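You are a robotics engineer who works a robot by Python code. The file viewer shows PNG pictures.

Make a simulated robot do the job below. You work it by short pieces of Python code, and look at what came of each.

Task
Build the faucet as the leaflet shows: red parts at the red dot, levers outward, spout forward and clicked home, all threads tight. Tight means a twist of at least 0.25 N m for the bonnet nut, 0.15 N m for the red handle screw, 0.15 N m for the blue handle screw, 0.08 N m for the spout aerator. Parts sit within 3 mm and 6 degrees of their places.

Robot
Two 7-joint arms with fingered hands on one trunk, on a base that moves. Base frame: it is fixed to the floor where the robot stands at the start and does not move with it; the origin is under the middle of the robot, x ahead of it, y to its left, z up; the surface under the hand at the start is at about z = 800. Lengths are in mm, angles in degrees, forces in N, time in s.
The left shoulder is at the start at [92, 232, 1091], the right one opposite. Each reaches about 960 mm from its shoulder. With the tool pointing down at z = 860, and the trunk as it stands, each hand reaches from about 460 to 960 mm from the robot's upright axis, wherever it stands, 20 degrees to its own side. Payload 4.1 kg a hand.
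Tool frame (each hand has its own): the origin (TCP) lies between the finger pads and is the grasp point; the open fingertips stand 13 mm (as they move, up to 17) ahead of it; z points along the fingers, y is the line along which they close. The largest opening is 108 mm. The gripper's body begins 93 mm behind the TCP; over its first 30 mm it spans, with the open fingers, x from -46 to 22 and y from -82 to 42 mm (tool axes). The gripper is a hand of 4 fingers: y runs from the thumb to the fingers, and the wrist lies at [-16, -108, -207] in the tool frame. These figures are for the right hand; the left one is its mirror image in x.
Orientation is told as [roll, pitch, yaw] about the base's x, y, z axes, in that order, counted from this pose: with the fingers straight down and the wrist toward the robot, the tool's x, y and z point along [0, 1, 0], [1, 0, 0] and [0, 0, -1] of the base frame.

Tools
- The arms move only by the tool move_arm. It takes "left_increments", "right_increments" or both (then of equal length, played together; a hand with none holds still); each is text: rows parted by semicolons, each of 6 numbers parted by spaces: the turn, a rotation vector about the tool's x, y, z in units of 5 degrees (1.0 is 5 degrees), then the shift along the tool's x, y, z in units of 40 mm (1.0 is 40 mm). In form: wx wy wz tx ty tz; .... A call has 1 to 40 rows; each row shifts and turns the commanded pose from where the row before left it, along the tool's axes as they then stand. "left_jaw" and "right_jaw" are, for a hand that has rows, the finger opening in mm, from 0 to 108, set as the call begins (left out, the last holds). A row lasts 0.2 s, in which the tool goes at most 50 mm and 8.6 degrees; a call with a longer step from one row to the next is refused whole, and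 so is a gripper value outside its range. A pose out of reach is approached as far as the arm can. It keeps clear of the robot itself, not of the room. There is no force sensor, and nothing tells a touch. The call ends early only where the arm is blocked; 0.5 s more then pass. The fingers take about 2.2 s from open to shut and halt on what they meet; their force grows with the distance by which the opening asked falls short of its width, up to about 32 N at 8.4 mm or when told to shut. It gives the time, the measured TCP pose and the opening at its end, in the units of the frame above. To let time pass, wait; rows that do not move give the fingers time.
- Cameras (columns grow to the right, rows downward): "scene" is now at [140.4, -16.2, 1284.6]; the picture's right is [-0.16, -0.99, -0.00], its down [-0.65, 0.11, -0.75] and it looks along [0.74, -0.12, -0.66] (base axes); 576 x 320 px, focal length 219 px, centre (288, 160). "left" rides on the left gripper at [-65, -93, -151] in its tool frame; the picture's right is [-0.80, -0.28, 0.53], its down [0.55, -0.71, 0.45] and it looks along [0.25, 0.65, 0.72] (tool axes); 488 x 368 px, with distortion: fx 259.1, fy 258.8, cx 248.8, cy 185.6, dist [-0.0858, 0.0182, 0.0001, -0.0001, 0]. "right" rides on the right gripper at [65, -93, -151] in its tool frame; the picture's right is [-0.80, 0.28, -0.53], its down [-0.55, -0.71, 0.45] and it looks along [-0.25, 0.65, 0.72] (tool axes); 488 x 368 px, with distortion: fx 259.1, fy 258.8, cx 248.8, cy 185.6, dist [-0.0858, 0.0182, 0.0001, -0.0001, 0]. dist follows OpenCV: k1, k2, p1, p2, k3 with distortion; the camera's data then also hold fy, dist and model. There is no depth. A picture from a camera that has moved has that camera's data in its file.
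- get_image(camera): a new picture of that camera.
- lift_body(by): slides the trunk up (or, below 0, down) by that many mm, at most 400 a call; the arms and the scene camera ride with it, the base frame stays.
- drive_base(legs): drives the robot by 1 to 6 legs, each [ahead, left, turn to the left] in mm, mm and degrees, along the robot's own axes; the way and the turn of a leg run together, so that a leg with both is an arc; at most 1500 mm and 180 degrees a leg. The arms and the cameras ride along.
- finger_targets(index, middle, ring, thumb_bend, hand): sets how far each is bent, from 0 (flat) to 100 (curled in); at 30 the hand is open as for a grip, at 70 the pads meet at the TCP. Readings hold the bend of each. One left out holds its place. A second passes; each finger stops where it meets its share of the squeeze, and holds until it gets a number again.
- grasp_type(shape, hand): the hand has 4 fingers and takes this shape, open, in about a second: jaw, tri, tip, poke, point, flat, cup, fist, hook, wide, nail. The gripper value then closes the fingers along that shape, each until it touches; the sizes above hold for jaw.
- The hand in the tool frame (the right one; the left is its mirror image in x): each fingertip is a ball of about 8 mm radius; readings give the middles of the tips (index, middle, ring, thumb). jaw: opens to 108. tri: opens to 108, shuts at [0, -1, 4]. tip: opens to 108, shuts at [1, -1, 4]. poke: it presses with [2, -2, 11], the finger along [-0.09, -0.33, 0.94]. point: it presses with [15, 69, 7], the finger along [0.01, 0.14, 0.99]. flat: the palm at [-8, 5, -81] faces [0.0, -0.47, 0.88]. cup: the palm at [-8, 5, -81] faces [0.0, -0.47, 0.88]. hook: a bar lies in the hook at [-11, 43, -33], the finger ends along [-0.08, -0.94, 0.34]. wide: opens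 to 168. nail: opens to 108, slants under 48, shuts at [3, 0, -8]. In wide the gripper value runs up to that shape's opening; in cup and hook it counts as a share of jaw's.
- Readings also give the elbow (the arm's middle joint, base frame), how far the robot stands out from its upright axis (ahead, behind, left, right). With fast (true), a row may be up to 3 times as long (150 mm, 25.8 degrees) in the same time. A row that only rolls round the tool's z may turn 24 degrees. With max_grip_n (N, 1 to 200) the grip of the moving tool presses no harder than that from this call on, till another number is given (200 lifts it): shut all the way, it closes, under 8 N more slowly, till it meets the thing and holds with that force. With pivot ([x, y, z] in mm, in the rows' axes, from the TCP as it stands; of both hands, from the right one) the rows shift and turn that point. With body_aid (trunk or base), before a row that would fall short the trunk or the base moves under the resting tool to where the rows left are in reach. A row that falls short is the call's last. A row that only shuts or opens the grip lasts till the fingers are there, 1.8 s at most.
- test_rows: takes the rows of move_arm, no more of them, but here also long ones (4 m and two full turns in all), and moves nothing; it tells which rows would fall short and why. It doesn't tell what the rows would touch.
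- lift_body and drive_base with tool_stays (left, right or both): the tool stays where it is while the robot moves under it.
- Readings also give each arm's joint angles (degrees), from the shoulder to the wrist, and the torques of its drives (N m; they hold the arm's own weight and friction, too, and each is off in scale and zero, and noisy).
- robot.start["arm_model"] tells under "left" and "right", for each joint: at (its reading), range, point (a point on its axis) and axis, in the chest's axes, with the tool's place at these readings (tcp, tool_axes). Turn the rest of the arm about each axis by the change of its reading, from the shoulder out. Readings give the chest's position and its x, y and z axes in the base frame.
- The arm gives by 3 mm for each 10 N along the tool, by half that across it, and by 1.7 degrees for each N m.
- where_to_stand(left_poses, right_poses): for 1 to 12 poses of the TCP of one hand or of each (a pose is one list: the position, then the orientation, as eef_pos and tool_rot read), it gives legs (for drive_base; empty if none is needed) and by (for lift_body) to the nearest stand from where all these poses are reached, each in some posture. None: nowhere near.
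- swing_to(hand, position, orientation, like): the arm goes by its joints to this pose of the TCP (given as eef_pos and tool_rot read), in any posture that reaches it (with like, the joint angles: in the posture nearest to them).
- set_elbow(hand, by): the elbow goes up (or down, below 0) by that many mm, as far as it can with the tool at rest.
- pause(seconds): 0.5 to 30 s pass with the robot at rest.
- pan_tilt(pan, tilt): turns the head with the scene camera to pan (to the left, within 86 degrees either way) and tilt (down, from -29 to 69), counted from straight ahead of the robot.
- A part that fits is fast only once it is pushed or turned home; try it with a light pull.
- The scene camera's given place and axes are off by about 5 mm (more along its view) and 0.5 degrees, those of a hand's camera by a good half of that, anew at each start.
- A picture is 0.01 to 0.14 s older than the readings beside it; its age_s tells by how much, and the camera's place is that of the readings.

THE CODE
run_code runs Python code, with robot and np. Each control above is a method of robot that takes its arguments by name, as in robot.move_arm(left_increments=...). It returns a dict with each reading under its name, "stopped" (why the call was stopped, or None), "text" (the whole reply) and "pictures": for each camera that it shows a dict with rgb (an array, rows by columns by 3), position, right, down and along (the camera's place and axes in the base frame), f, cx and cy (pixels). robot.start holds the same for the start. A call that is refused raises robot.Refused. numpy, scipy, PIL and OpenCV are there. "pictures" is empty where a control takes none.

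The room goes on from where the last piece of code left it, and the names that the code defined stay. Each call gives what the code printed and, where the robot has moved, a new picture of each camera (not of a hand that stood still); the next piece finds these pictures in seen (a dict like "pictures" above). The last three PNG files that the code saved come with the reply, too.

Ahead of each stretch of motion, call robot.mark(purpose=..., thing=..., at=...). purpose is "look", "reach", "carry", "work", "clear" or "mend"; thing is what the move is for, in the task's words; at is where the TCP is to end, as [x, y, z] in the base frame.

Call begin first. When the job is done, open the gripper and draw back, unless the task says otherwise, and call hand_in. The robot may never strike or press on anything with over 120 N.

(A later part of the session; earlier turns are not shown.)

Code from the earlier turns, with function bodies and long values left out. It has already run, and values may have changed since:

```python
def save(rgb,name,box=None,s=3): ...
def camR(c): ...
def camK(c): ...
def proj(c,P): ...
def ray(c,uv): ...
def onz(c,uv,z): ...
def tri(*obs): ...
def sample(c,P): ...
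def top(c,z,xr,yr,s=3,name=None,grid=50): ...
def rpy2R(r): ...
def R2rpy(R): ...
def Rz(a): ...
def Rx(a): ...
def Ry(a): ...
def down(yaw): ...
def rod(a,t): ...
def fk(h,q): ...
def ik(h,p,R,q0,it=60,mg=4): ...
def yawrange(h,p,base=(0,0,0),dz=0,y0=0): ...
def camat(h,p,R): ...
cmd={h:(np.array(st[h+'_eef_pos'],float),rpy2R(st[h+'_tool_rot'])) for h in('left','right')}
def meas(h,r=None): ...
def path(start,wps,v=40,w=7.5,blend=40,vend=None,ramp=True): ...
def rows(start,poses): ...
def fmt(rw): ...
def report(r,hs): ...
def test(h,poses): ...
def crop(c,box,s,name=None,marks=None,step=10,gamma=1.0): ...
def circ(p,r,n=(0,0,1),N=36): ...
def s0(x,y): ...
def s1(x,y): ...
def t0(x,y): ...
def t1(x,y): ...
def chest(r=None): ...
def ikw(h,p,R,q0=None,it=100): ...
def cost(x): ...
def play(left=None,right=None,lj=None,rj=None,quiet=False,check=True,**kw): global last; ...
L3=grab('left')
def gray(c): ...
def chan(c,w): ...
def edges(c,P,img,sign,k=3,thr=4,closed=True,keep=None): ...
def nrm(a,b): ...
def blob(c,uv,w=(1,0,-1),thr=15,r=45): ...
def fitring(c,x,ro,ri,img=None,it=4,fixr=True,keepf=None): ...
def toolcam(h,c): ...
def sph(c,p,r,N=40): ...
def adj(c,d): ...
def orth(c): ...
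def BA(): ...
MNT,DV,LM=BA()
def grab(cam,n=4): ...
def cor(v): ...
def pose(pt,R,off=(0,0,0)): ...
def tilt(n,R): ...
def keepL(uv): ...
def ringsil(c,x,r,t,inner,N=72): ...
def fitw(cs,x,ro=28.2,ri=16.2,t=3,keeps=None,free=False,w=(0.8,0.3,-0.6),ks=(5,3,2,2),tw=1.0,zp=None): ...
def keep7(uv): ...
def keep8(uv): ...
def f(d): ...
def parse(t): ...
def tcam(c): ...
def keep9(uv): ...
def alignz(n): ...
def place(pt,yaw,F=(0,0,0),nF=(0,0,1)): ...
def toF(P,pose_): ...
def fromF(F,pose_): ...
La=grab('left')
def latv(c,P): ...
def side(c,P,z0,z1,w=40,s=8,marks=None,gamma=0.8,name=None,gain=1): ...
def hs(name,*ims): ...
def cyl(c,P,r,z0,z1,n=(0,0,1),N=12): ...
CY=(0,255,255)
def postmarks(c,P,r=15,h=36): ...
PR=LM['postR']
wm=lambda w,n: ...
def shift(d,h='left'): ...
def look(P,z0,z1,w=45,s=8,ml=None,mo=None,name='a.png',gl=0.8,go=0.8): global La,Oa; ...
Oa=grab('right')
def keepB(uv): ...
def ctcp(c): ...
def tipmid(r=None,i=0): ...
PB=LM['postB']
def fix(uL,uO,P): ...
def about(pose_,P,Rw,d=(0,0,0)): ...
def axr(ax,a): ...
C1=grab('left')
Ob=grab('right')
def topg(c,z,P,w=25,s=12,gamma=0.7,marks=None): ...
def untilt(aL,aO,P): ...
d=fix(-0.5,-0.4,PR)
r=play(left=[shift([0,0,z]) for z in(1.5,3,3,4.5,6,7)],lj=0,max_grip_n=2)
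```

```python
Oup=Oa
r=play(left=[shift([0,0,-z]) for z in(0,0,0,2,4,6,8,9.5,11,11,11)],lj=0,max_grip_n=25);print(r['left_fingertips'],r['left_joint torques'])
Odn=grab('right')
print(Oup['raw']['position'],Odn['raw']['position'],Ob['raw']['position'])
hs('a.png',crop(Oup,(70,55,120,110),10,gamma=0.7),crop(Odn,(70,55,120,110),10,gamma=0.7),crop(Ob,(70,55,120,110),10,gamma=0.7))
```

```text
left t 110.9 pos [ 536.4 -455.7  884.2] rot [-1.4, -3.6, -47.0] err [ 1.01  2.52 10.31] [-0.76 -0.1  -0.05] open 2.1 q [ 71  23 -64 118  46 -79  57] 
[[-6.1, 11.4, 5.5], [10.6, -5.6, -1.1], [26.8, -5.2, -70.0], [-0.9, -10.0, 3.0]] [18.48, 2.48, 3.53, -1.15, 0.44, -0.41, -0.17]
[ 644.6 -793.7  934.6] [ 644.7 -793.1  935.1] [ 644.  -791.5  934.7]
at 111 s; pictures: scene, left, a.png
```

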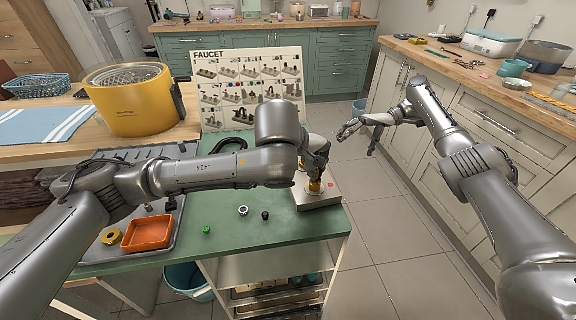

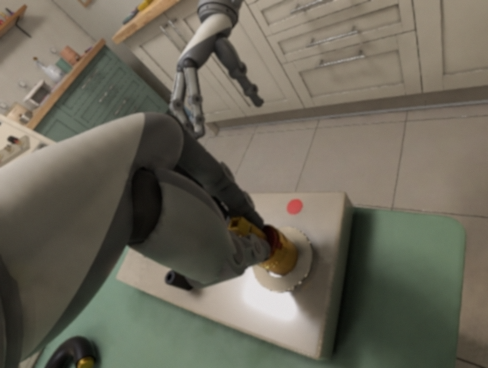

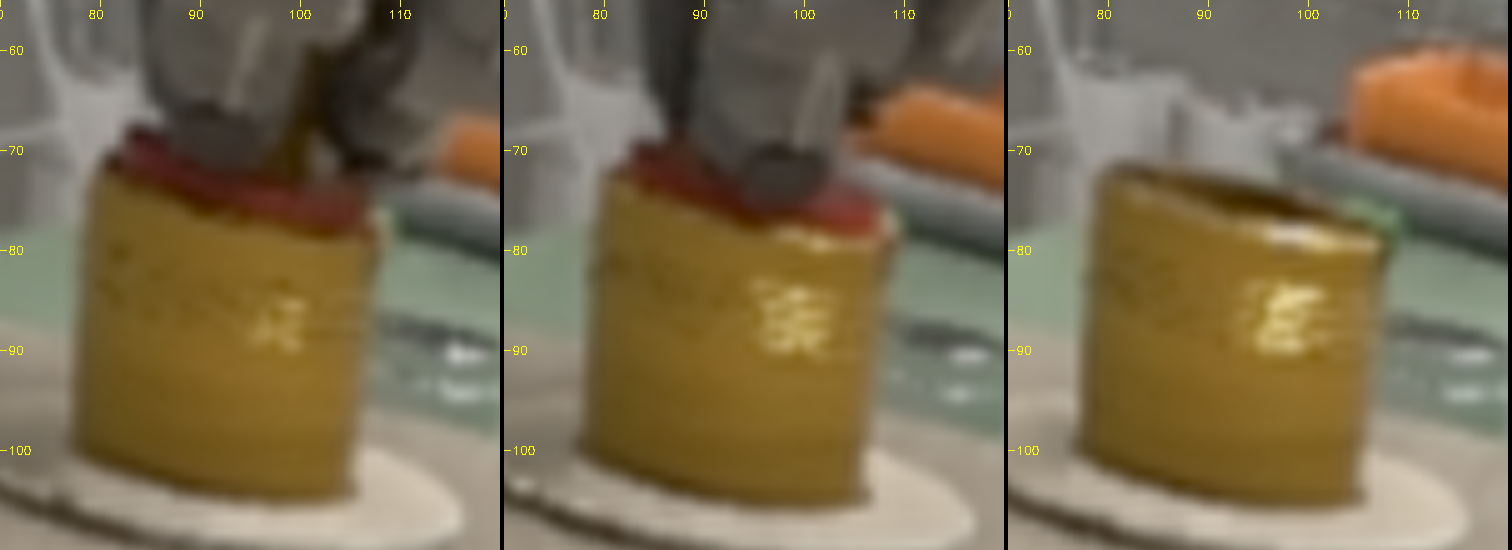

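```python
OFF=np.array([1.9,1.0,2.2])   # measured minus my commanded pose, at rest in free air
OFIX={k:np.array(Ob[k]) for k in('position','right','down','along')}
_grab=grab
def grab(cam,n=4):
    c=_grab(cam,n)
    if cam=='right' and OFIX is not None: c.update(OFIX)
    return c
def hold(ps,n=2): return list(ps)+[ps[-1]]*n
def aim(pose_): return (pose_[0]-OFF,pose_[1])
robot.mark(purpose="clear",thing="red cartridge",at=[536,-456,950])
r=play(left=[shift([0,0,z]) for z in(2,4,6,7.5)],lj=42,max_grip_n=12)
CB=np.array([440.6,100.2,872]);Hc=aim(place((CB[0],CB[1],888),-50,(0.8,0.3,0)))
robot.mark(purpose="reach",thing="blue cartridge",at=Hc[0].tolist())
p0,R_=cmd['left'];pl=hold(path(cmd['left'],[(p0+[0,0,62],R_),((470,-20,945),Hc[1]),(Hc[0]+[0,-10,40],Hc[1]),Hc],v=44,blend=30),1)
r=play(left=pl);print(r['left_fingertips'])
C2=grab('left');print(ctcp(C2)[0]);Ob=grab('right')
hs('a.png',topg(C2,872,CB,s=10),topg(C2,840,CB,s=10),side(Ob,PR,825,915,25,7))
```

```text
left t 112.2 pos [ 536.7 -456.5  884.3] rot [-1.0, -2.8, -46.8] err [1.31 1.72 2.91] [0.1  0.15 0.17] open 39.6 q [ 72  24 -64 118  46 -79  58] 
left t 116.9 pos [437.3  97.9 888.1] rot [-0.3, -0.1, -49.8] err [-0.66 -1.72  2.3 ] [-0.27  0.17  0.2 ] open 43.5 q [ 25 119 -34 134 126 -32 -30] 
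[[-8.5, 28.8, 4.3], [9.3, 29.2, 4.4], [27.1, -6.8, -60.4], [1.8, -29.5, 2.5]]
[436.24 100.28 888.46]
at 117 s; pictures: scene, left, a.png
```

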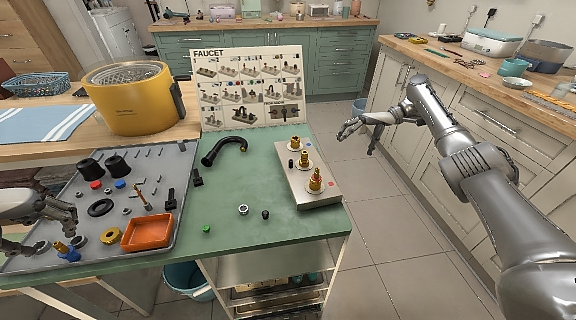

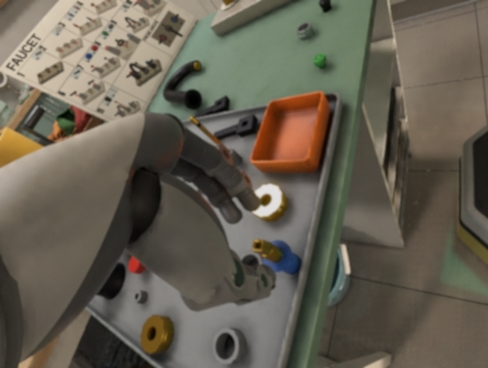

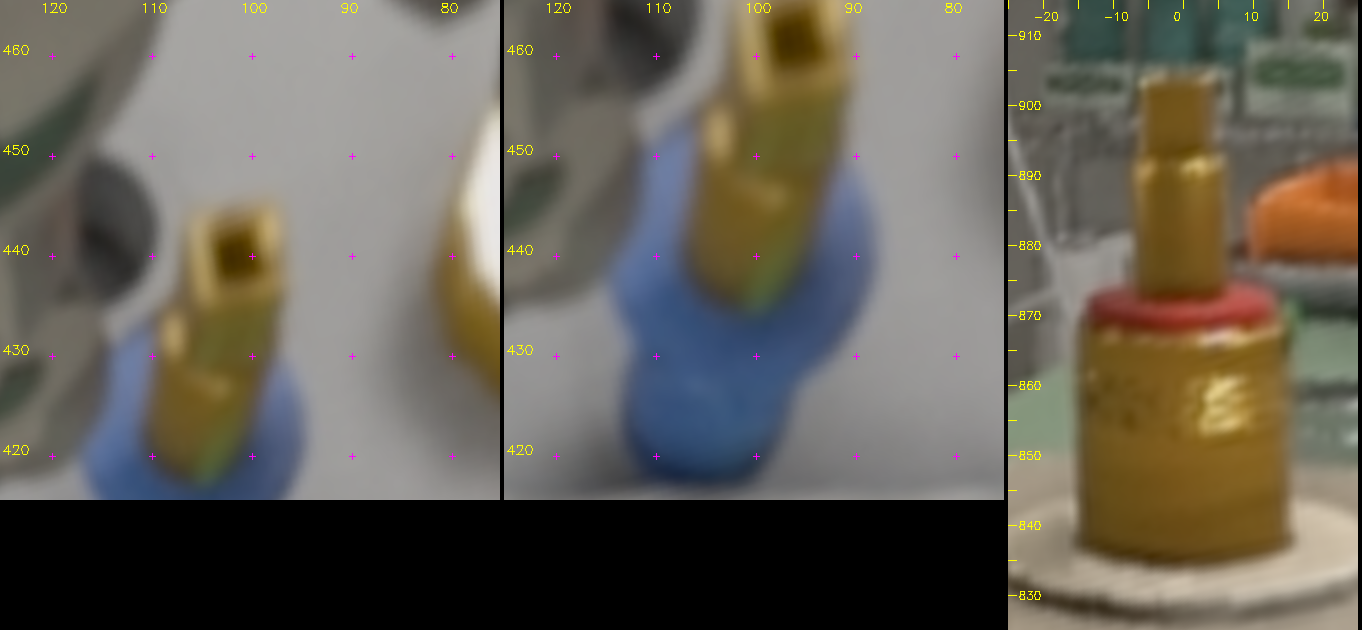

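```python
CB=np.array([440.25,101.4,872]);d=CB-fromF((0.8,0.3,0),ctcp(C2));print(d)
G=cmd['left'][0]+d+[0,-0.8,0];G[2]=853.5;Rg=cmd['left'][1]
robot.mark(purpose="reach",thing="blue cartridge",at=G.tolist())
r=play(left=path(cmd['left'],[(G+[0,0,18],Rg),(G,Rg)],v=9,blend=6),lj=30);print(r['left_fingertips'])
C3=grab('left');print(ctcp(C3)[0]);T=tcam(C3)
zf=840-0.5*(ctcp(C3)[0][2]+meas('left')[0][2]);print(zf)
hs('a.png',crop(C3,(215,180,315,300),7,gamma=0.8),topg(T,zf,(0,0),s=12,marks=[(circ((0.8,0.3,zf),13.6),CY)]))
```

```text
[  3.26   1.54 -16.45]
left t 118.5 pos [443.4 101.8 855.2] rot [-0.3, -0.1, -49.8] err [2.18 1.44 1.7 ] [-0.27  0.17  0.2 ] open 30.8 q [ 21 115 -35 134 118 -29 -27] 
[[-8.8, 21.8, 3.9], [9.1, 22.9, 3.9], [26.8, -7.8, -59.7], [1.1, -22.5, 2.8]]
[441.92 102.7  854.09]
-14.646844279301376
at 119 s; pictures: scene, left, a.png
```

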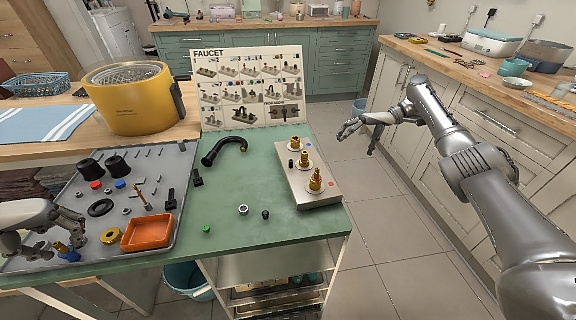

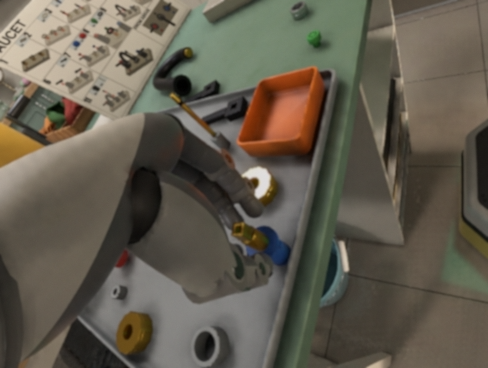

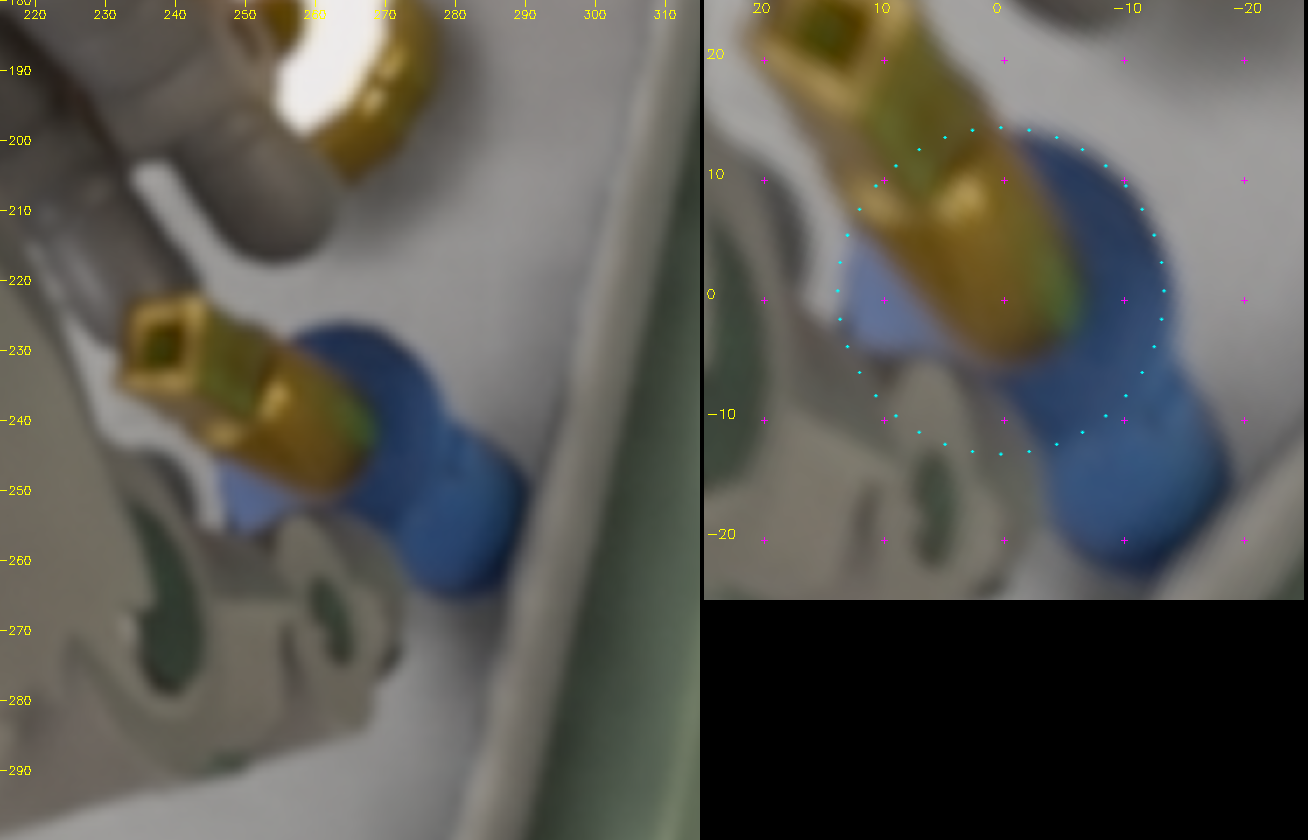

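```python
r=play(left=[cmd['left']],lj=0,max_grip_n=13);print(r['left_fingertips'])
assert r['left_opening']>2
HF=np.array([0.2,0.2,-49.3]);H=aim(place((PB[0],PB[1],876),-52,HF))
robot.mark(purpose="carry",thing="blue cartridge",at=H[0].tolist())
p0,Rg=cmd['left']
r=play(left=hold(path(cmd['left'],[(p0+[0,0,100],Rg),((520,-110,960),H[1]),(H[0]+[-8,15,28],H[1]),H],v=40,blend=30),2));print(r['left_fingertips'])
look(PB,835,965,w=25,s=8,name='a.png')
hs('b.png',topg(La,869.5,PB,s=12),topg(La,ctcp(La)[0][2]+17.3,PB,s=12),crop(La,(215,190,315,290),6,gamma=0.8))
```

```text
left t 120.4 pos [443.4 101.7 855.5] rot [-0.3, -0.1, -49.9] err [2.18 1.34 2.  ] [-0.27  0.17  0.1 ] open 2.8 q [ 21 115 -35 134 118 -29 -27] 
[[-11.0, 8.0, 5.2], [8.9, 6.1, 4.1], [27.6, -7.2, -64.6], [0.3, -12.6, 2.1]]
left t 126.3 pos [ 725.7 -438.7  925.6] rot [0.0, 0.1, -51.7] err [1.39 1.91 2.5 ] [0.08 0.06 0.3 ] open 3.2 q [ 82  20 -57  78  67 -69  21] 
[[-10.0, 7.9, 4.3], [10.3, 6.5, 3.4], [26.8, -3.5, -70.2], [0.3, -12.6, 2.1]]
lat L [-0.3  -0.95] lat O [ 0.97 -0.23]
at 126 s; pictures: scene, left, a.png, b.png
```

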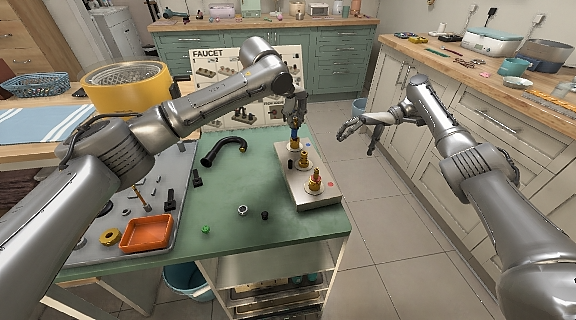

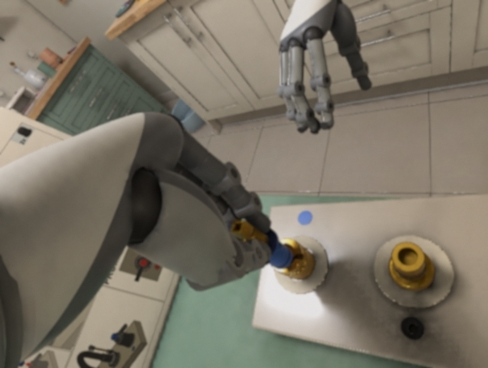

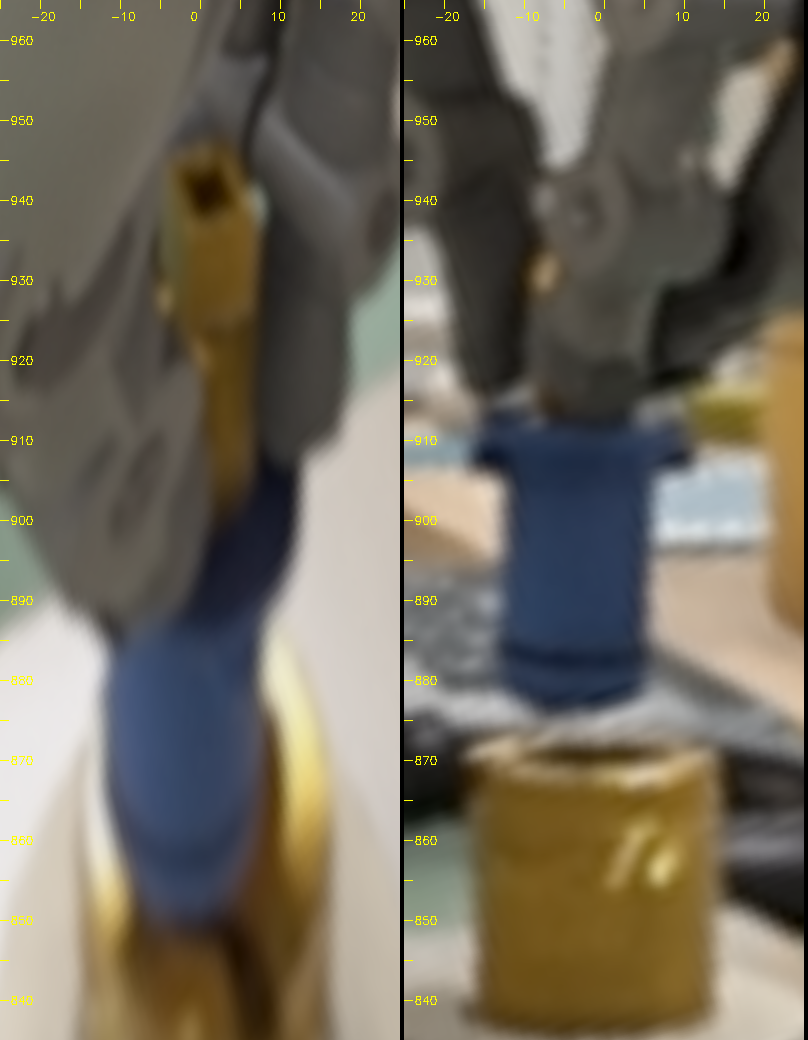

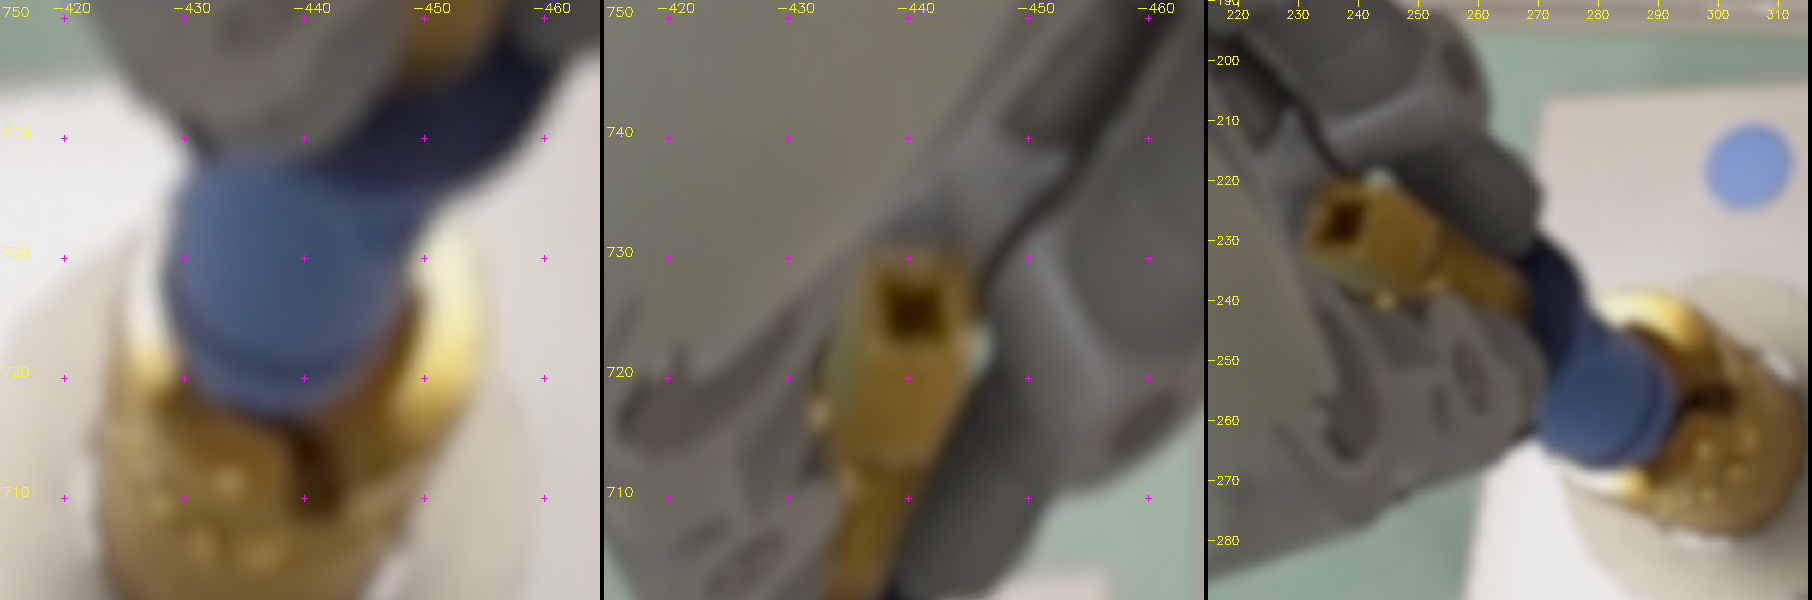

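```python
d=fix(-3.0,-2.7,PB);W=fromF(HF,cmd['left']);print(d)
t1_=about(cmd['left'],W,Rz(1)@untilt(2.6,1.2,PB),d+[0,0,-5])
r=play(left=hold(path(cmd['left'],[t1_],v=3,w=1.5),1));print(r['left_fingertips'])
look(PB,835,965,w=25,s=9,name='a.png')
```

```text
[ 1.89 -3.74  0.  ]
left t 128.0 pos [ 728.6 -440.7  920.5] rot [-1.6, -2.3, -50.8] err [2.92 1.17 2.47] [0.09 0.39 0.16] open 2.7 q [ 80  20 -56  79  66 -66  22] 
[[-10.0, 7.9, 4.3], [9.8, 6.8, 3.8], [26.8, -3.5, -70.2], [0.3, -12.6, 2.1]]
lat L [-0.33 -0.95] lat O [ 0.97 -0.23]
at 128 s; pictures: scene, left, a.png
```

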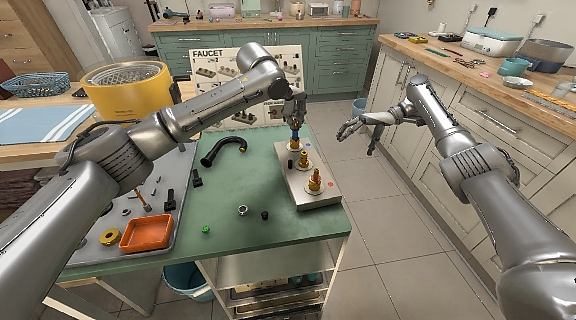

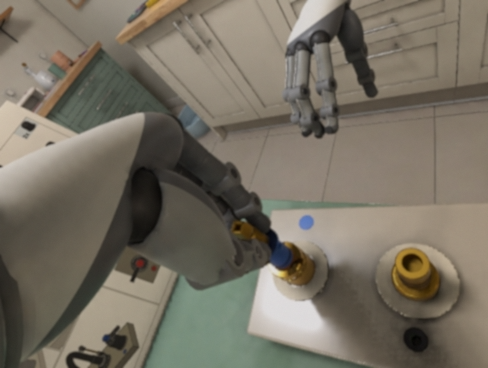

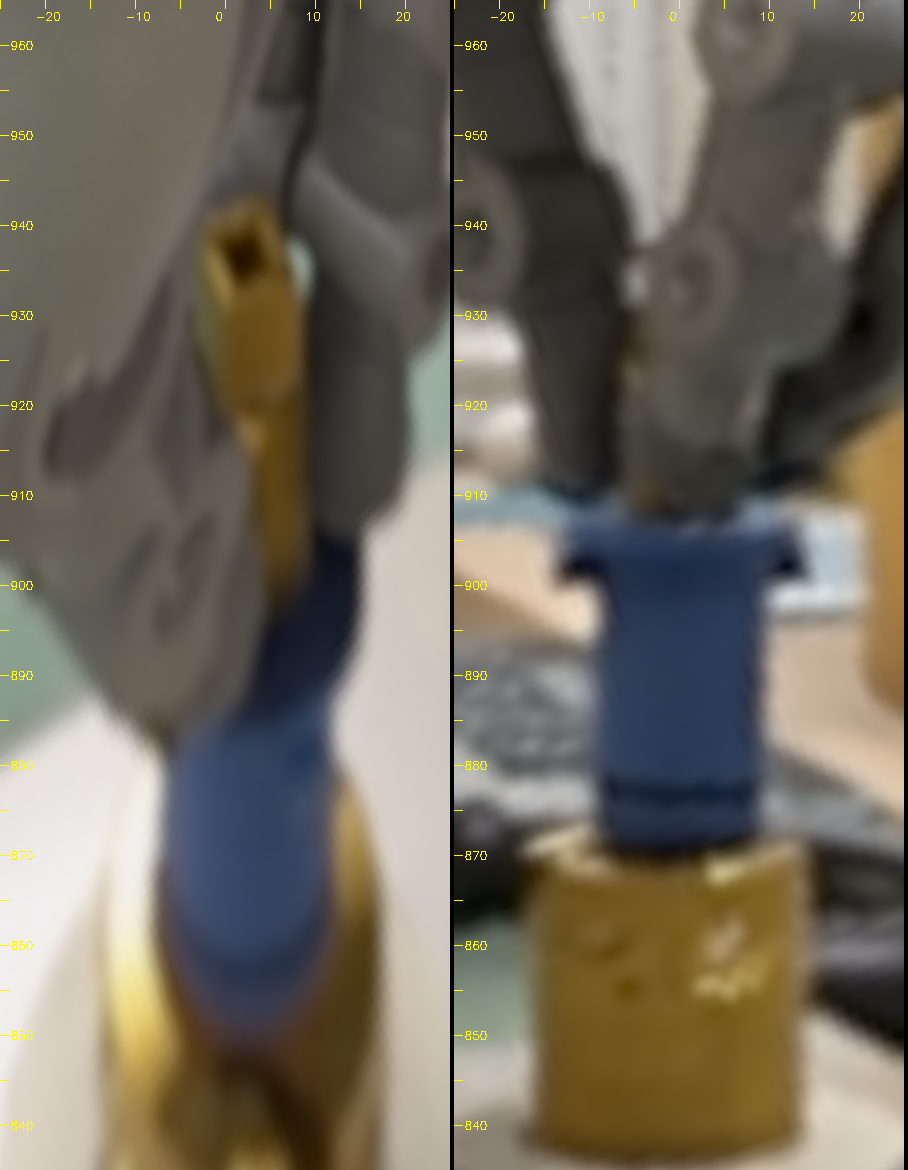

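```python
d=fix(0.3,1.1,PB)
robot.mark(purpose="work",thing="blue cartridge",at=(cmd['left'][0]+d+[0,0,-36]).tolist())
r=play(left=[shift(d+[0,0,-z]) for z in(0.5,2,4,6,9,13,18,23,27,29.5)]);print(r['left_fingertips'],r['left_joint torques'])
look(PB,835,935,w=25,s=10,name='a.png')
hs('b.png',topg(La,869.5,PB,s=12),crop(La,(215,190,315,290),6,gamma=0.6))
```

```text
left t 130.5 pos [ 727.  -439.5  889.3] rot [-1.6, -2.3, -50.8] err [2.29 1.71 0.77] [0.09 0.39 0.16] open 2.8 q [ 78  20 -57  80  64 -64  22] 
[[-10.0, 7.9, 4.3], [9.8, 6.8, 3.8], [26.8, -3.5, -70.2], [0.3, -12.6, 2.1]] [34.43, 5.28, 10.66, 3.09, -1.27, 0.77, -0.04]
lat L [-0.33 -0.94] lat O [ 0.97 -0.23]
at 130 s; pictures: scene, left, a.png, b.png
```

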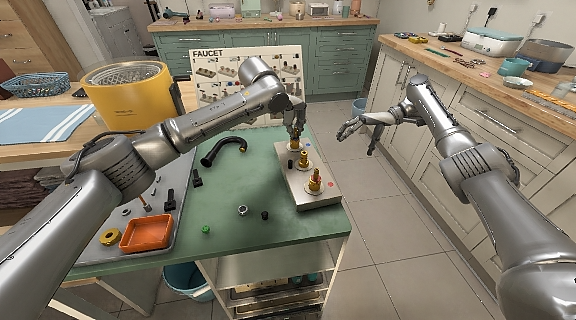

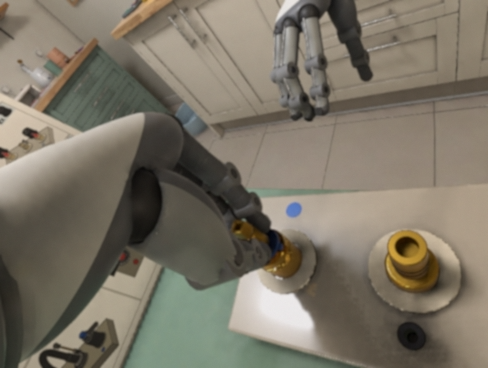

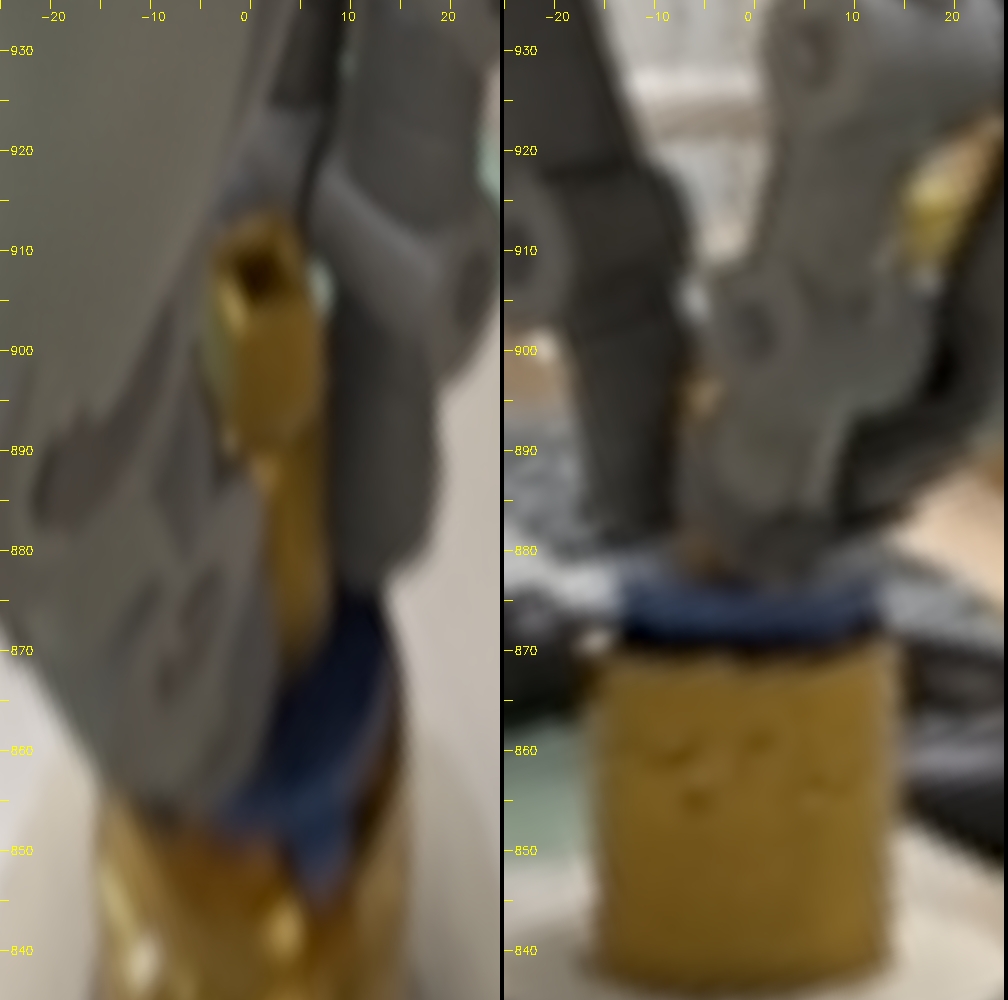

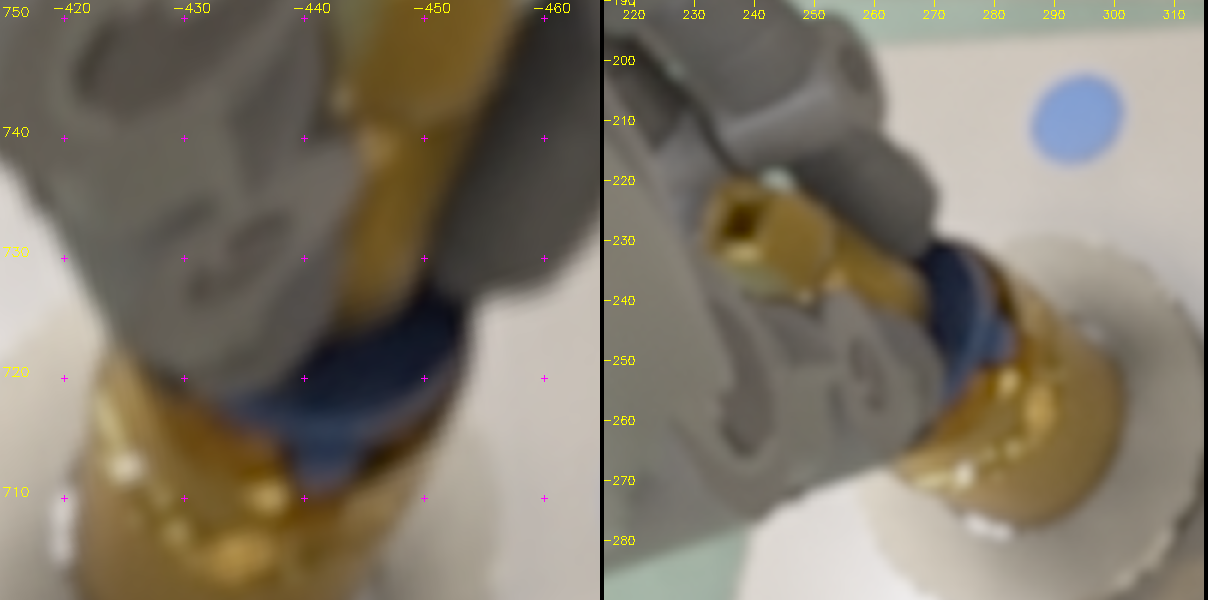

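```python
r=play(left=[shift([0,0,-z]) for z in(2,4,6,7.5,9,9)]);print(r['left_fingertips'],r['left_joint torques'])
look(PB,835,935,w=25,s=10,name='a.png')
hs('b.png',topg(C1,823,LM['nutR'],w=30,s=10),topg(C2,823,LM['nutL'],w=30,s=10),crop(C2,(130,305,185,365),10))
```

```text
left t 132.2 pos [ 727.3 -440.1  884.9] rot [-1.6, -2.7, -50.9] err [2.59 1.11 5.37] [-0.22  0.14  0.06] open 3.1 q [ 77  20 -58  79  63 -64  22] 
[[-10.5, 7.5, 5.3], [9.7, 4.4, 2.7], [26.8, -3.5, -70.2], [-0.1, -13.0, 3.2]] [27.86, 3.32, 7.0, 1.9, -0.69, 0.3, -0.09]
lat L [-0.35 -0.94] lat O [ 0.97 -0.23]
at 132 s; pictures: scene, left, a.png, b.png
```

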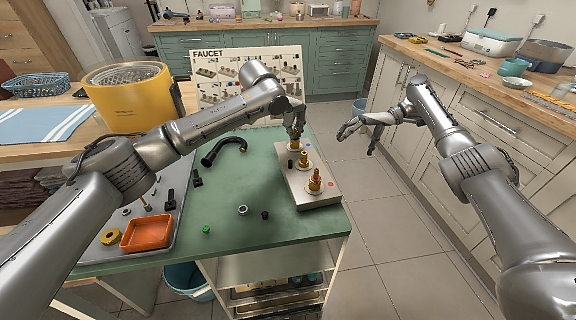

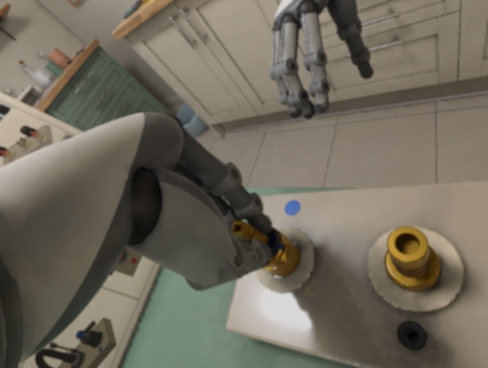

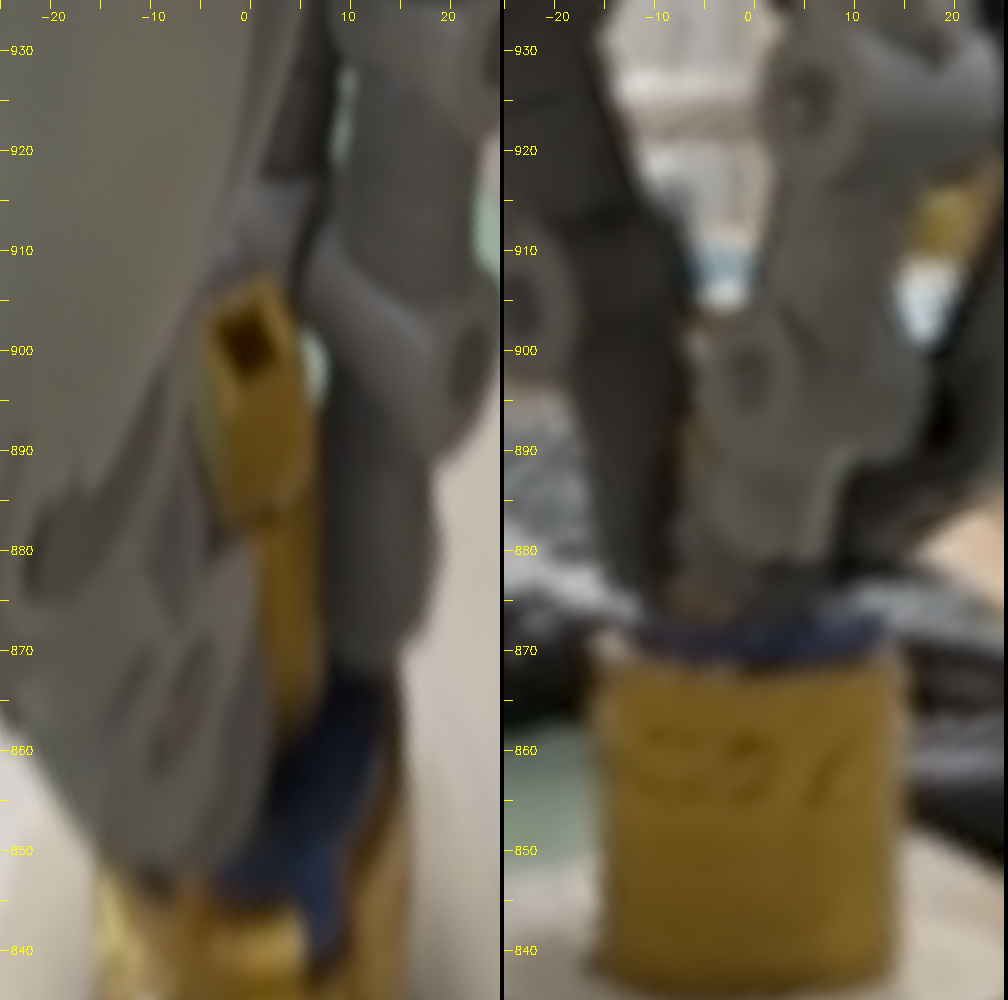

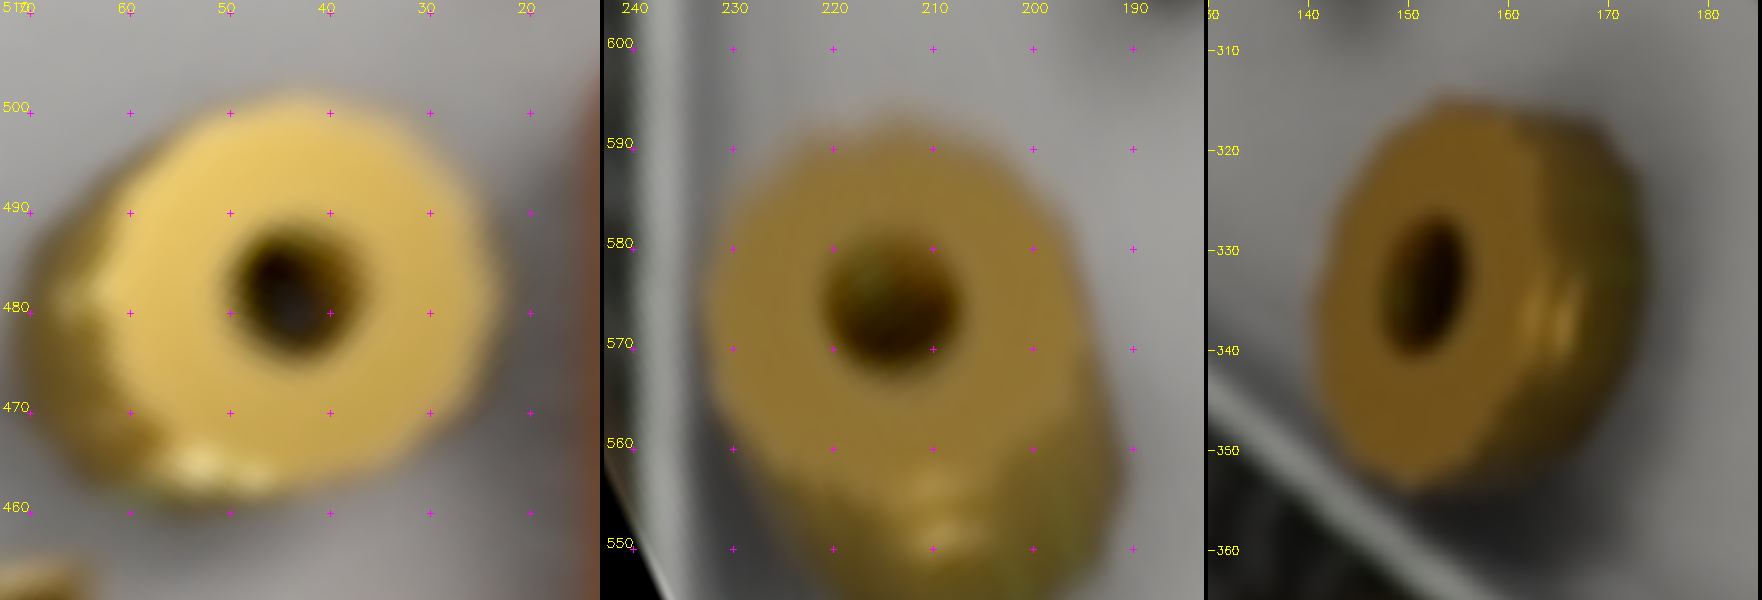

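```python
hs('a.png',top(C2,830,(420,560),(-110,80),4,grid=20),top(L3,830,(420,560),(-110,80),4,grid=20))
NR=np.array([482,43,823.])
for yw in(-30,-20,-10):
    Hc=aim(place((NR[0],NR[1],850),yw,(0.3,0.5,0)))
    p0,R_=cmd['left'];pl=path(cmd['left'],[(p0+[0,0,62],R_),((520,-60,945),Hc[1]),(Hc[0]+[0,-5,70],Hc[1]),Hc,(Hc[0]-[0,0,33],Hc[1])],v=44,blend=30)
    print(yw,len(pl));test('left',pl)
```

```text
-30 19
every row is in reach
left fingertips at the last pose, as now bent (base frame): [[481.0, 30.0, 811.0], [489.0, 48.0, 813.0], [490.0, 67.0, 887.0], [469.0, 48.0, 813.0]]
-20 19
every row is in reach
left fingertips at the last pose, as now bent (base frame): [[484.0, 30.0, 811.0], [488.0, 50.0, 813.0], [486.0, 69.0, 887.0], [468.0, 46.0, 813.0]]
-10 19
left hand would fall short: row 14, 15 (row 14: joint 4, 6 at its end (1 is at the shoulder); short by 24.0 mm and 0.0 degrees; another posture of the arm reaches the last pose; with body_aid the robot looks for a place from which the rows are in reach)
left fingertips at the last pose, as now bent (base frame): [[486.0, 31.0, 811.0], [487.0, 51.0, 813.0], [481.0, 70.0, 887.0], [468.0, 44.0, 813.0]]
at 132 s; pictures: scene, a.png
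```

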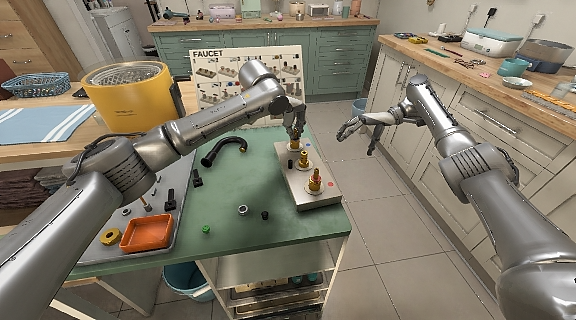

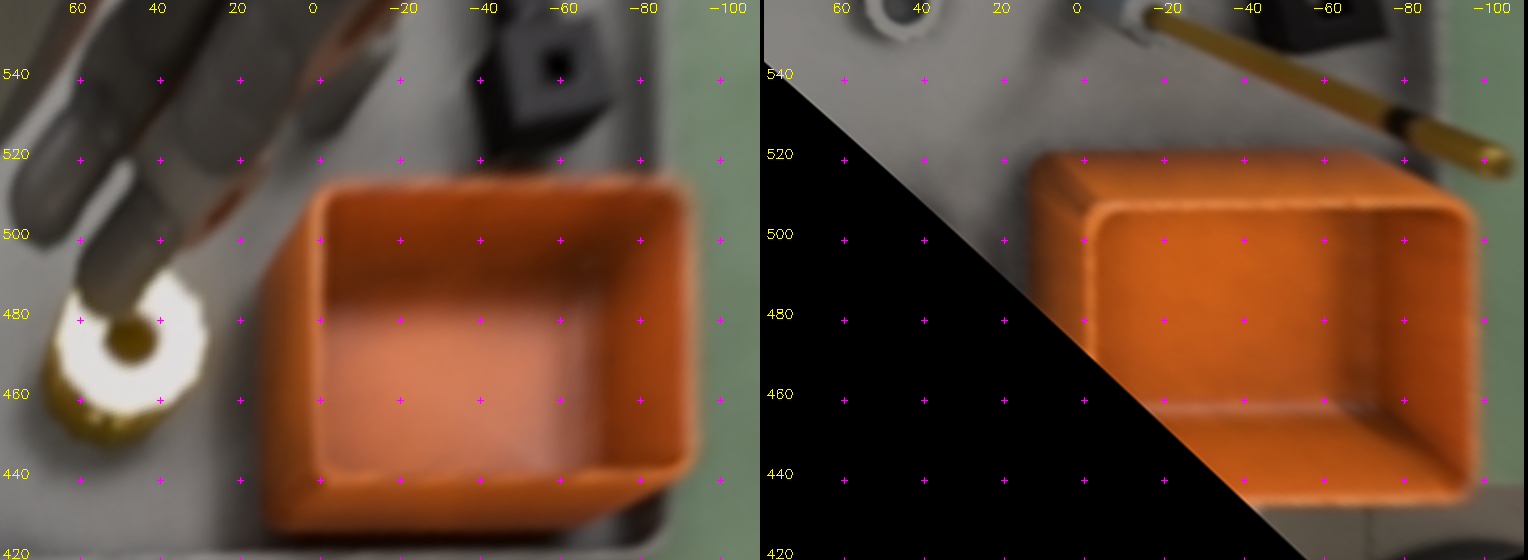

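```python
robot.mark(purpose="clear",thing="blue cartridge",at=[727,-440,945])
r=play(left=[shift([0,0,z]) for z in(2,3.5,4.5,5)],lj=50)
Hc=aim(place((NR[0],NR[1],848),-30,(0.3,0.5,0)))
robot.mark(purpose="reach",thing="first bonnet nut",at=Hc[0].tolist())
p0,R_=cmd['left'];pl=hold(path(cmd['left'],[(p0+[0,0,62],R_),((510,-50,945),Hc[1]),(Hc[0]+[0,-5,70],Hc[1]),Hc],v=44,blend=30),1)
r=play(left=pl);print(r['left_fingertips'])
C2=grab('left');print(ctcp(C2)[0]);Ob=grab('right')
print(tri((C2,proj(C2,NR)),(C1,(257.6,216.4))))
hs('a.png',topg(C2,823,NR,w=30,s=10,marks=[(circ(NR,19.5),CY),(circ(NR,6.7),CY)]),crop(C2,(220,190,320,300),6),side(Ob,PB,825,915,25,7))
```

```text
left t 133.5 pos [ 726.5 -438.5  886.7] rot [-1.6, -2.4, -50.9] err [1.79 2.71 2.17] [0.02 0.33 0.06] open 37.5 q [ 77  20 -58  80  63 -64  22] 
left t 138.3 pos [478.2  44.1 848.3] rot [-0.3, -0.1, -30.0] err [-1.39  2.38  2.5 ] [-0.31  0.06 -0.  ] open 50.4 q [ 16 101 -29 141  65 -40  35] 
[[-10.0, 31.6, 3.6], [10.4, 32.8, 4.1], [27.4, -8.2, -60.5], [2.7, -32.7, 3.4]]
[478.05  44.01 848.24]
(array([482.15,  43.07, 822.52]), [0.19, 0.12])
at 138 s; pictures: scene, left, a.png
```

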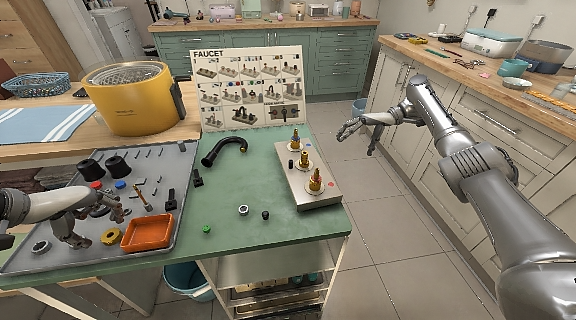

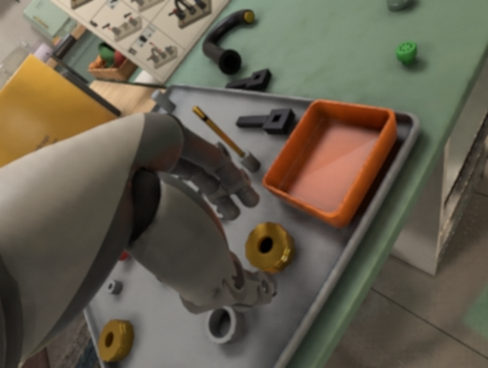

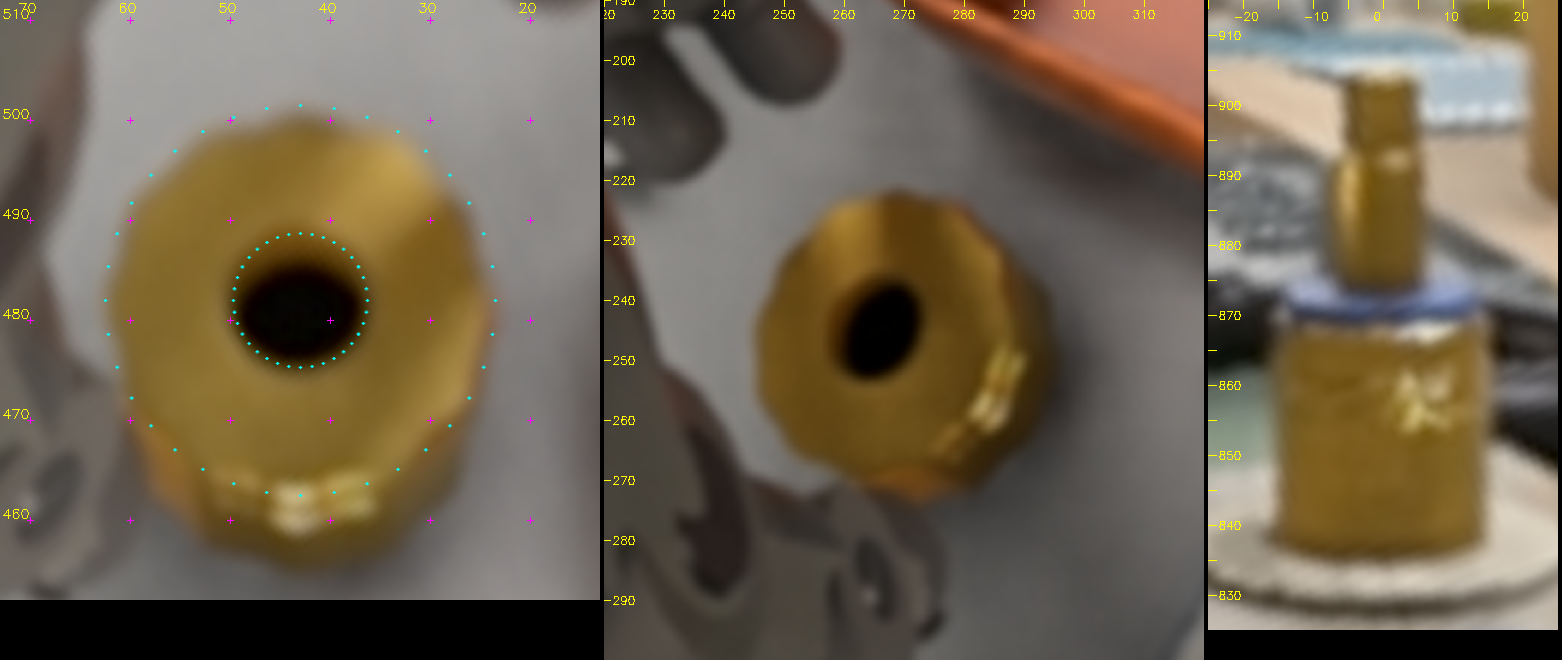

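```python
G=cmd['left'][0]+[2.4,-0.5,0];G[2]=817.3;Rg=cmd['left'][1]
robot.mark(purpose="reach",thing="first bonnet nut",at=G.tolist())
r=play(left=path(cmd['left'],[(G+[0,0,16],Rg),(G,Rg)],v=9,blend=6));print(r['left_fingertips'],r['left_joint torques'])
C3=grab('left')
r=play(left=[cmd['left']],lj=0,max_grip_n=14);print(r['left_fingertips'],r['left_joint torques'])
C4=grab('left');print(ctcp(C4)[0]);T=tcam(C4)
zf=822.5-0.5*(ctcp(C4)[0][2]+meas('left')[0][2]);print(zf)
hs('a.png',crop(C3,(215,195,295,280),7,gamma=0.8),crop(C4,(215,195,295,280),7,gamma=0.8),topg(T,zf,(0,0),s=12,marks=[(circ((0.3,0.5,zf),19.1),CY),(circ((0.3,0.5,zf),6.7),CY)]))
```

```text
left t 139.8 pos [482.8  42.3 819. ] rot [-0.3, -0.2, -30.0] err [0.81 1.08 1.7 ] [-0.36 -0.02 -0.  ] open 50.4 q [ 15  95 -31 140  60 -42  35] 
[[-10.0, 31.6, 3.6], [10.4, 32.8, 4.1], [27.4, -8.2, -60.5], [2.7, -32.7, 3.4]] [12.02, 12.22, 9.67, 0.48, -1.36, 0.55, -0.01]
left t 141.5 pos [482.8  42.2 819.1] rot [-0.3, -0.2, -30.0] err [0.81 0.98 1.8 ] [-0.36 -0.02 -0.  ] open 33.6 q [ 15  95 -31 140  60 -42  35] 
[[-10.3, 24.5, 3.9], [9.2, 23.9, 4.4], [26.9, -6.1, -66.3], [1.1, -24.4, 3.1]] [12.3, 12.46, 9.37, 1.05, -1.39, 0.56, -0.06]
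[482.55  42.44 819.48]
3.212318690599659
at 142 s; pictures: scene, left, a.png
```

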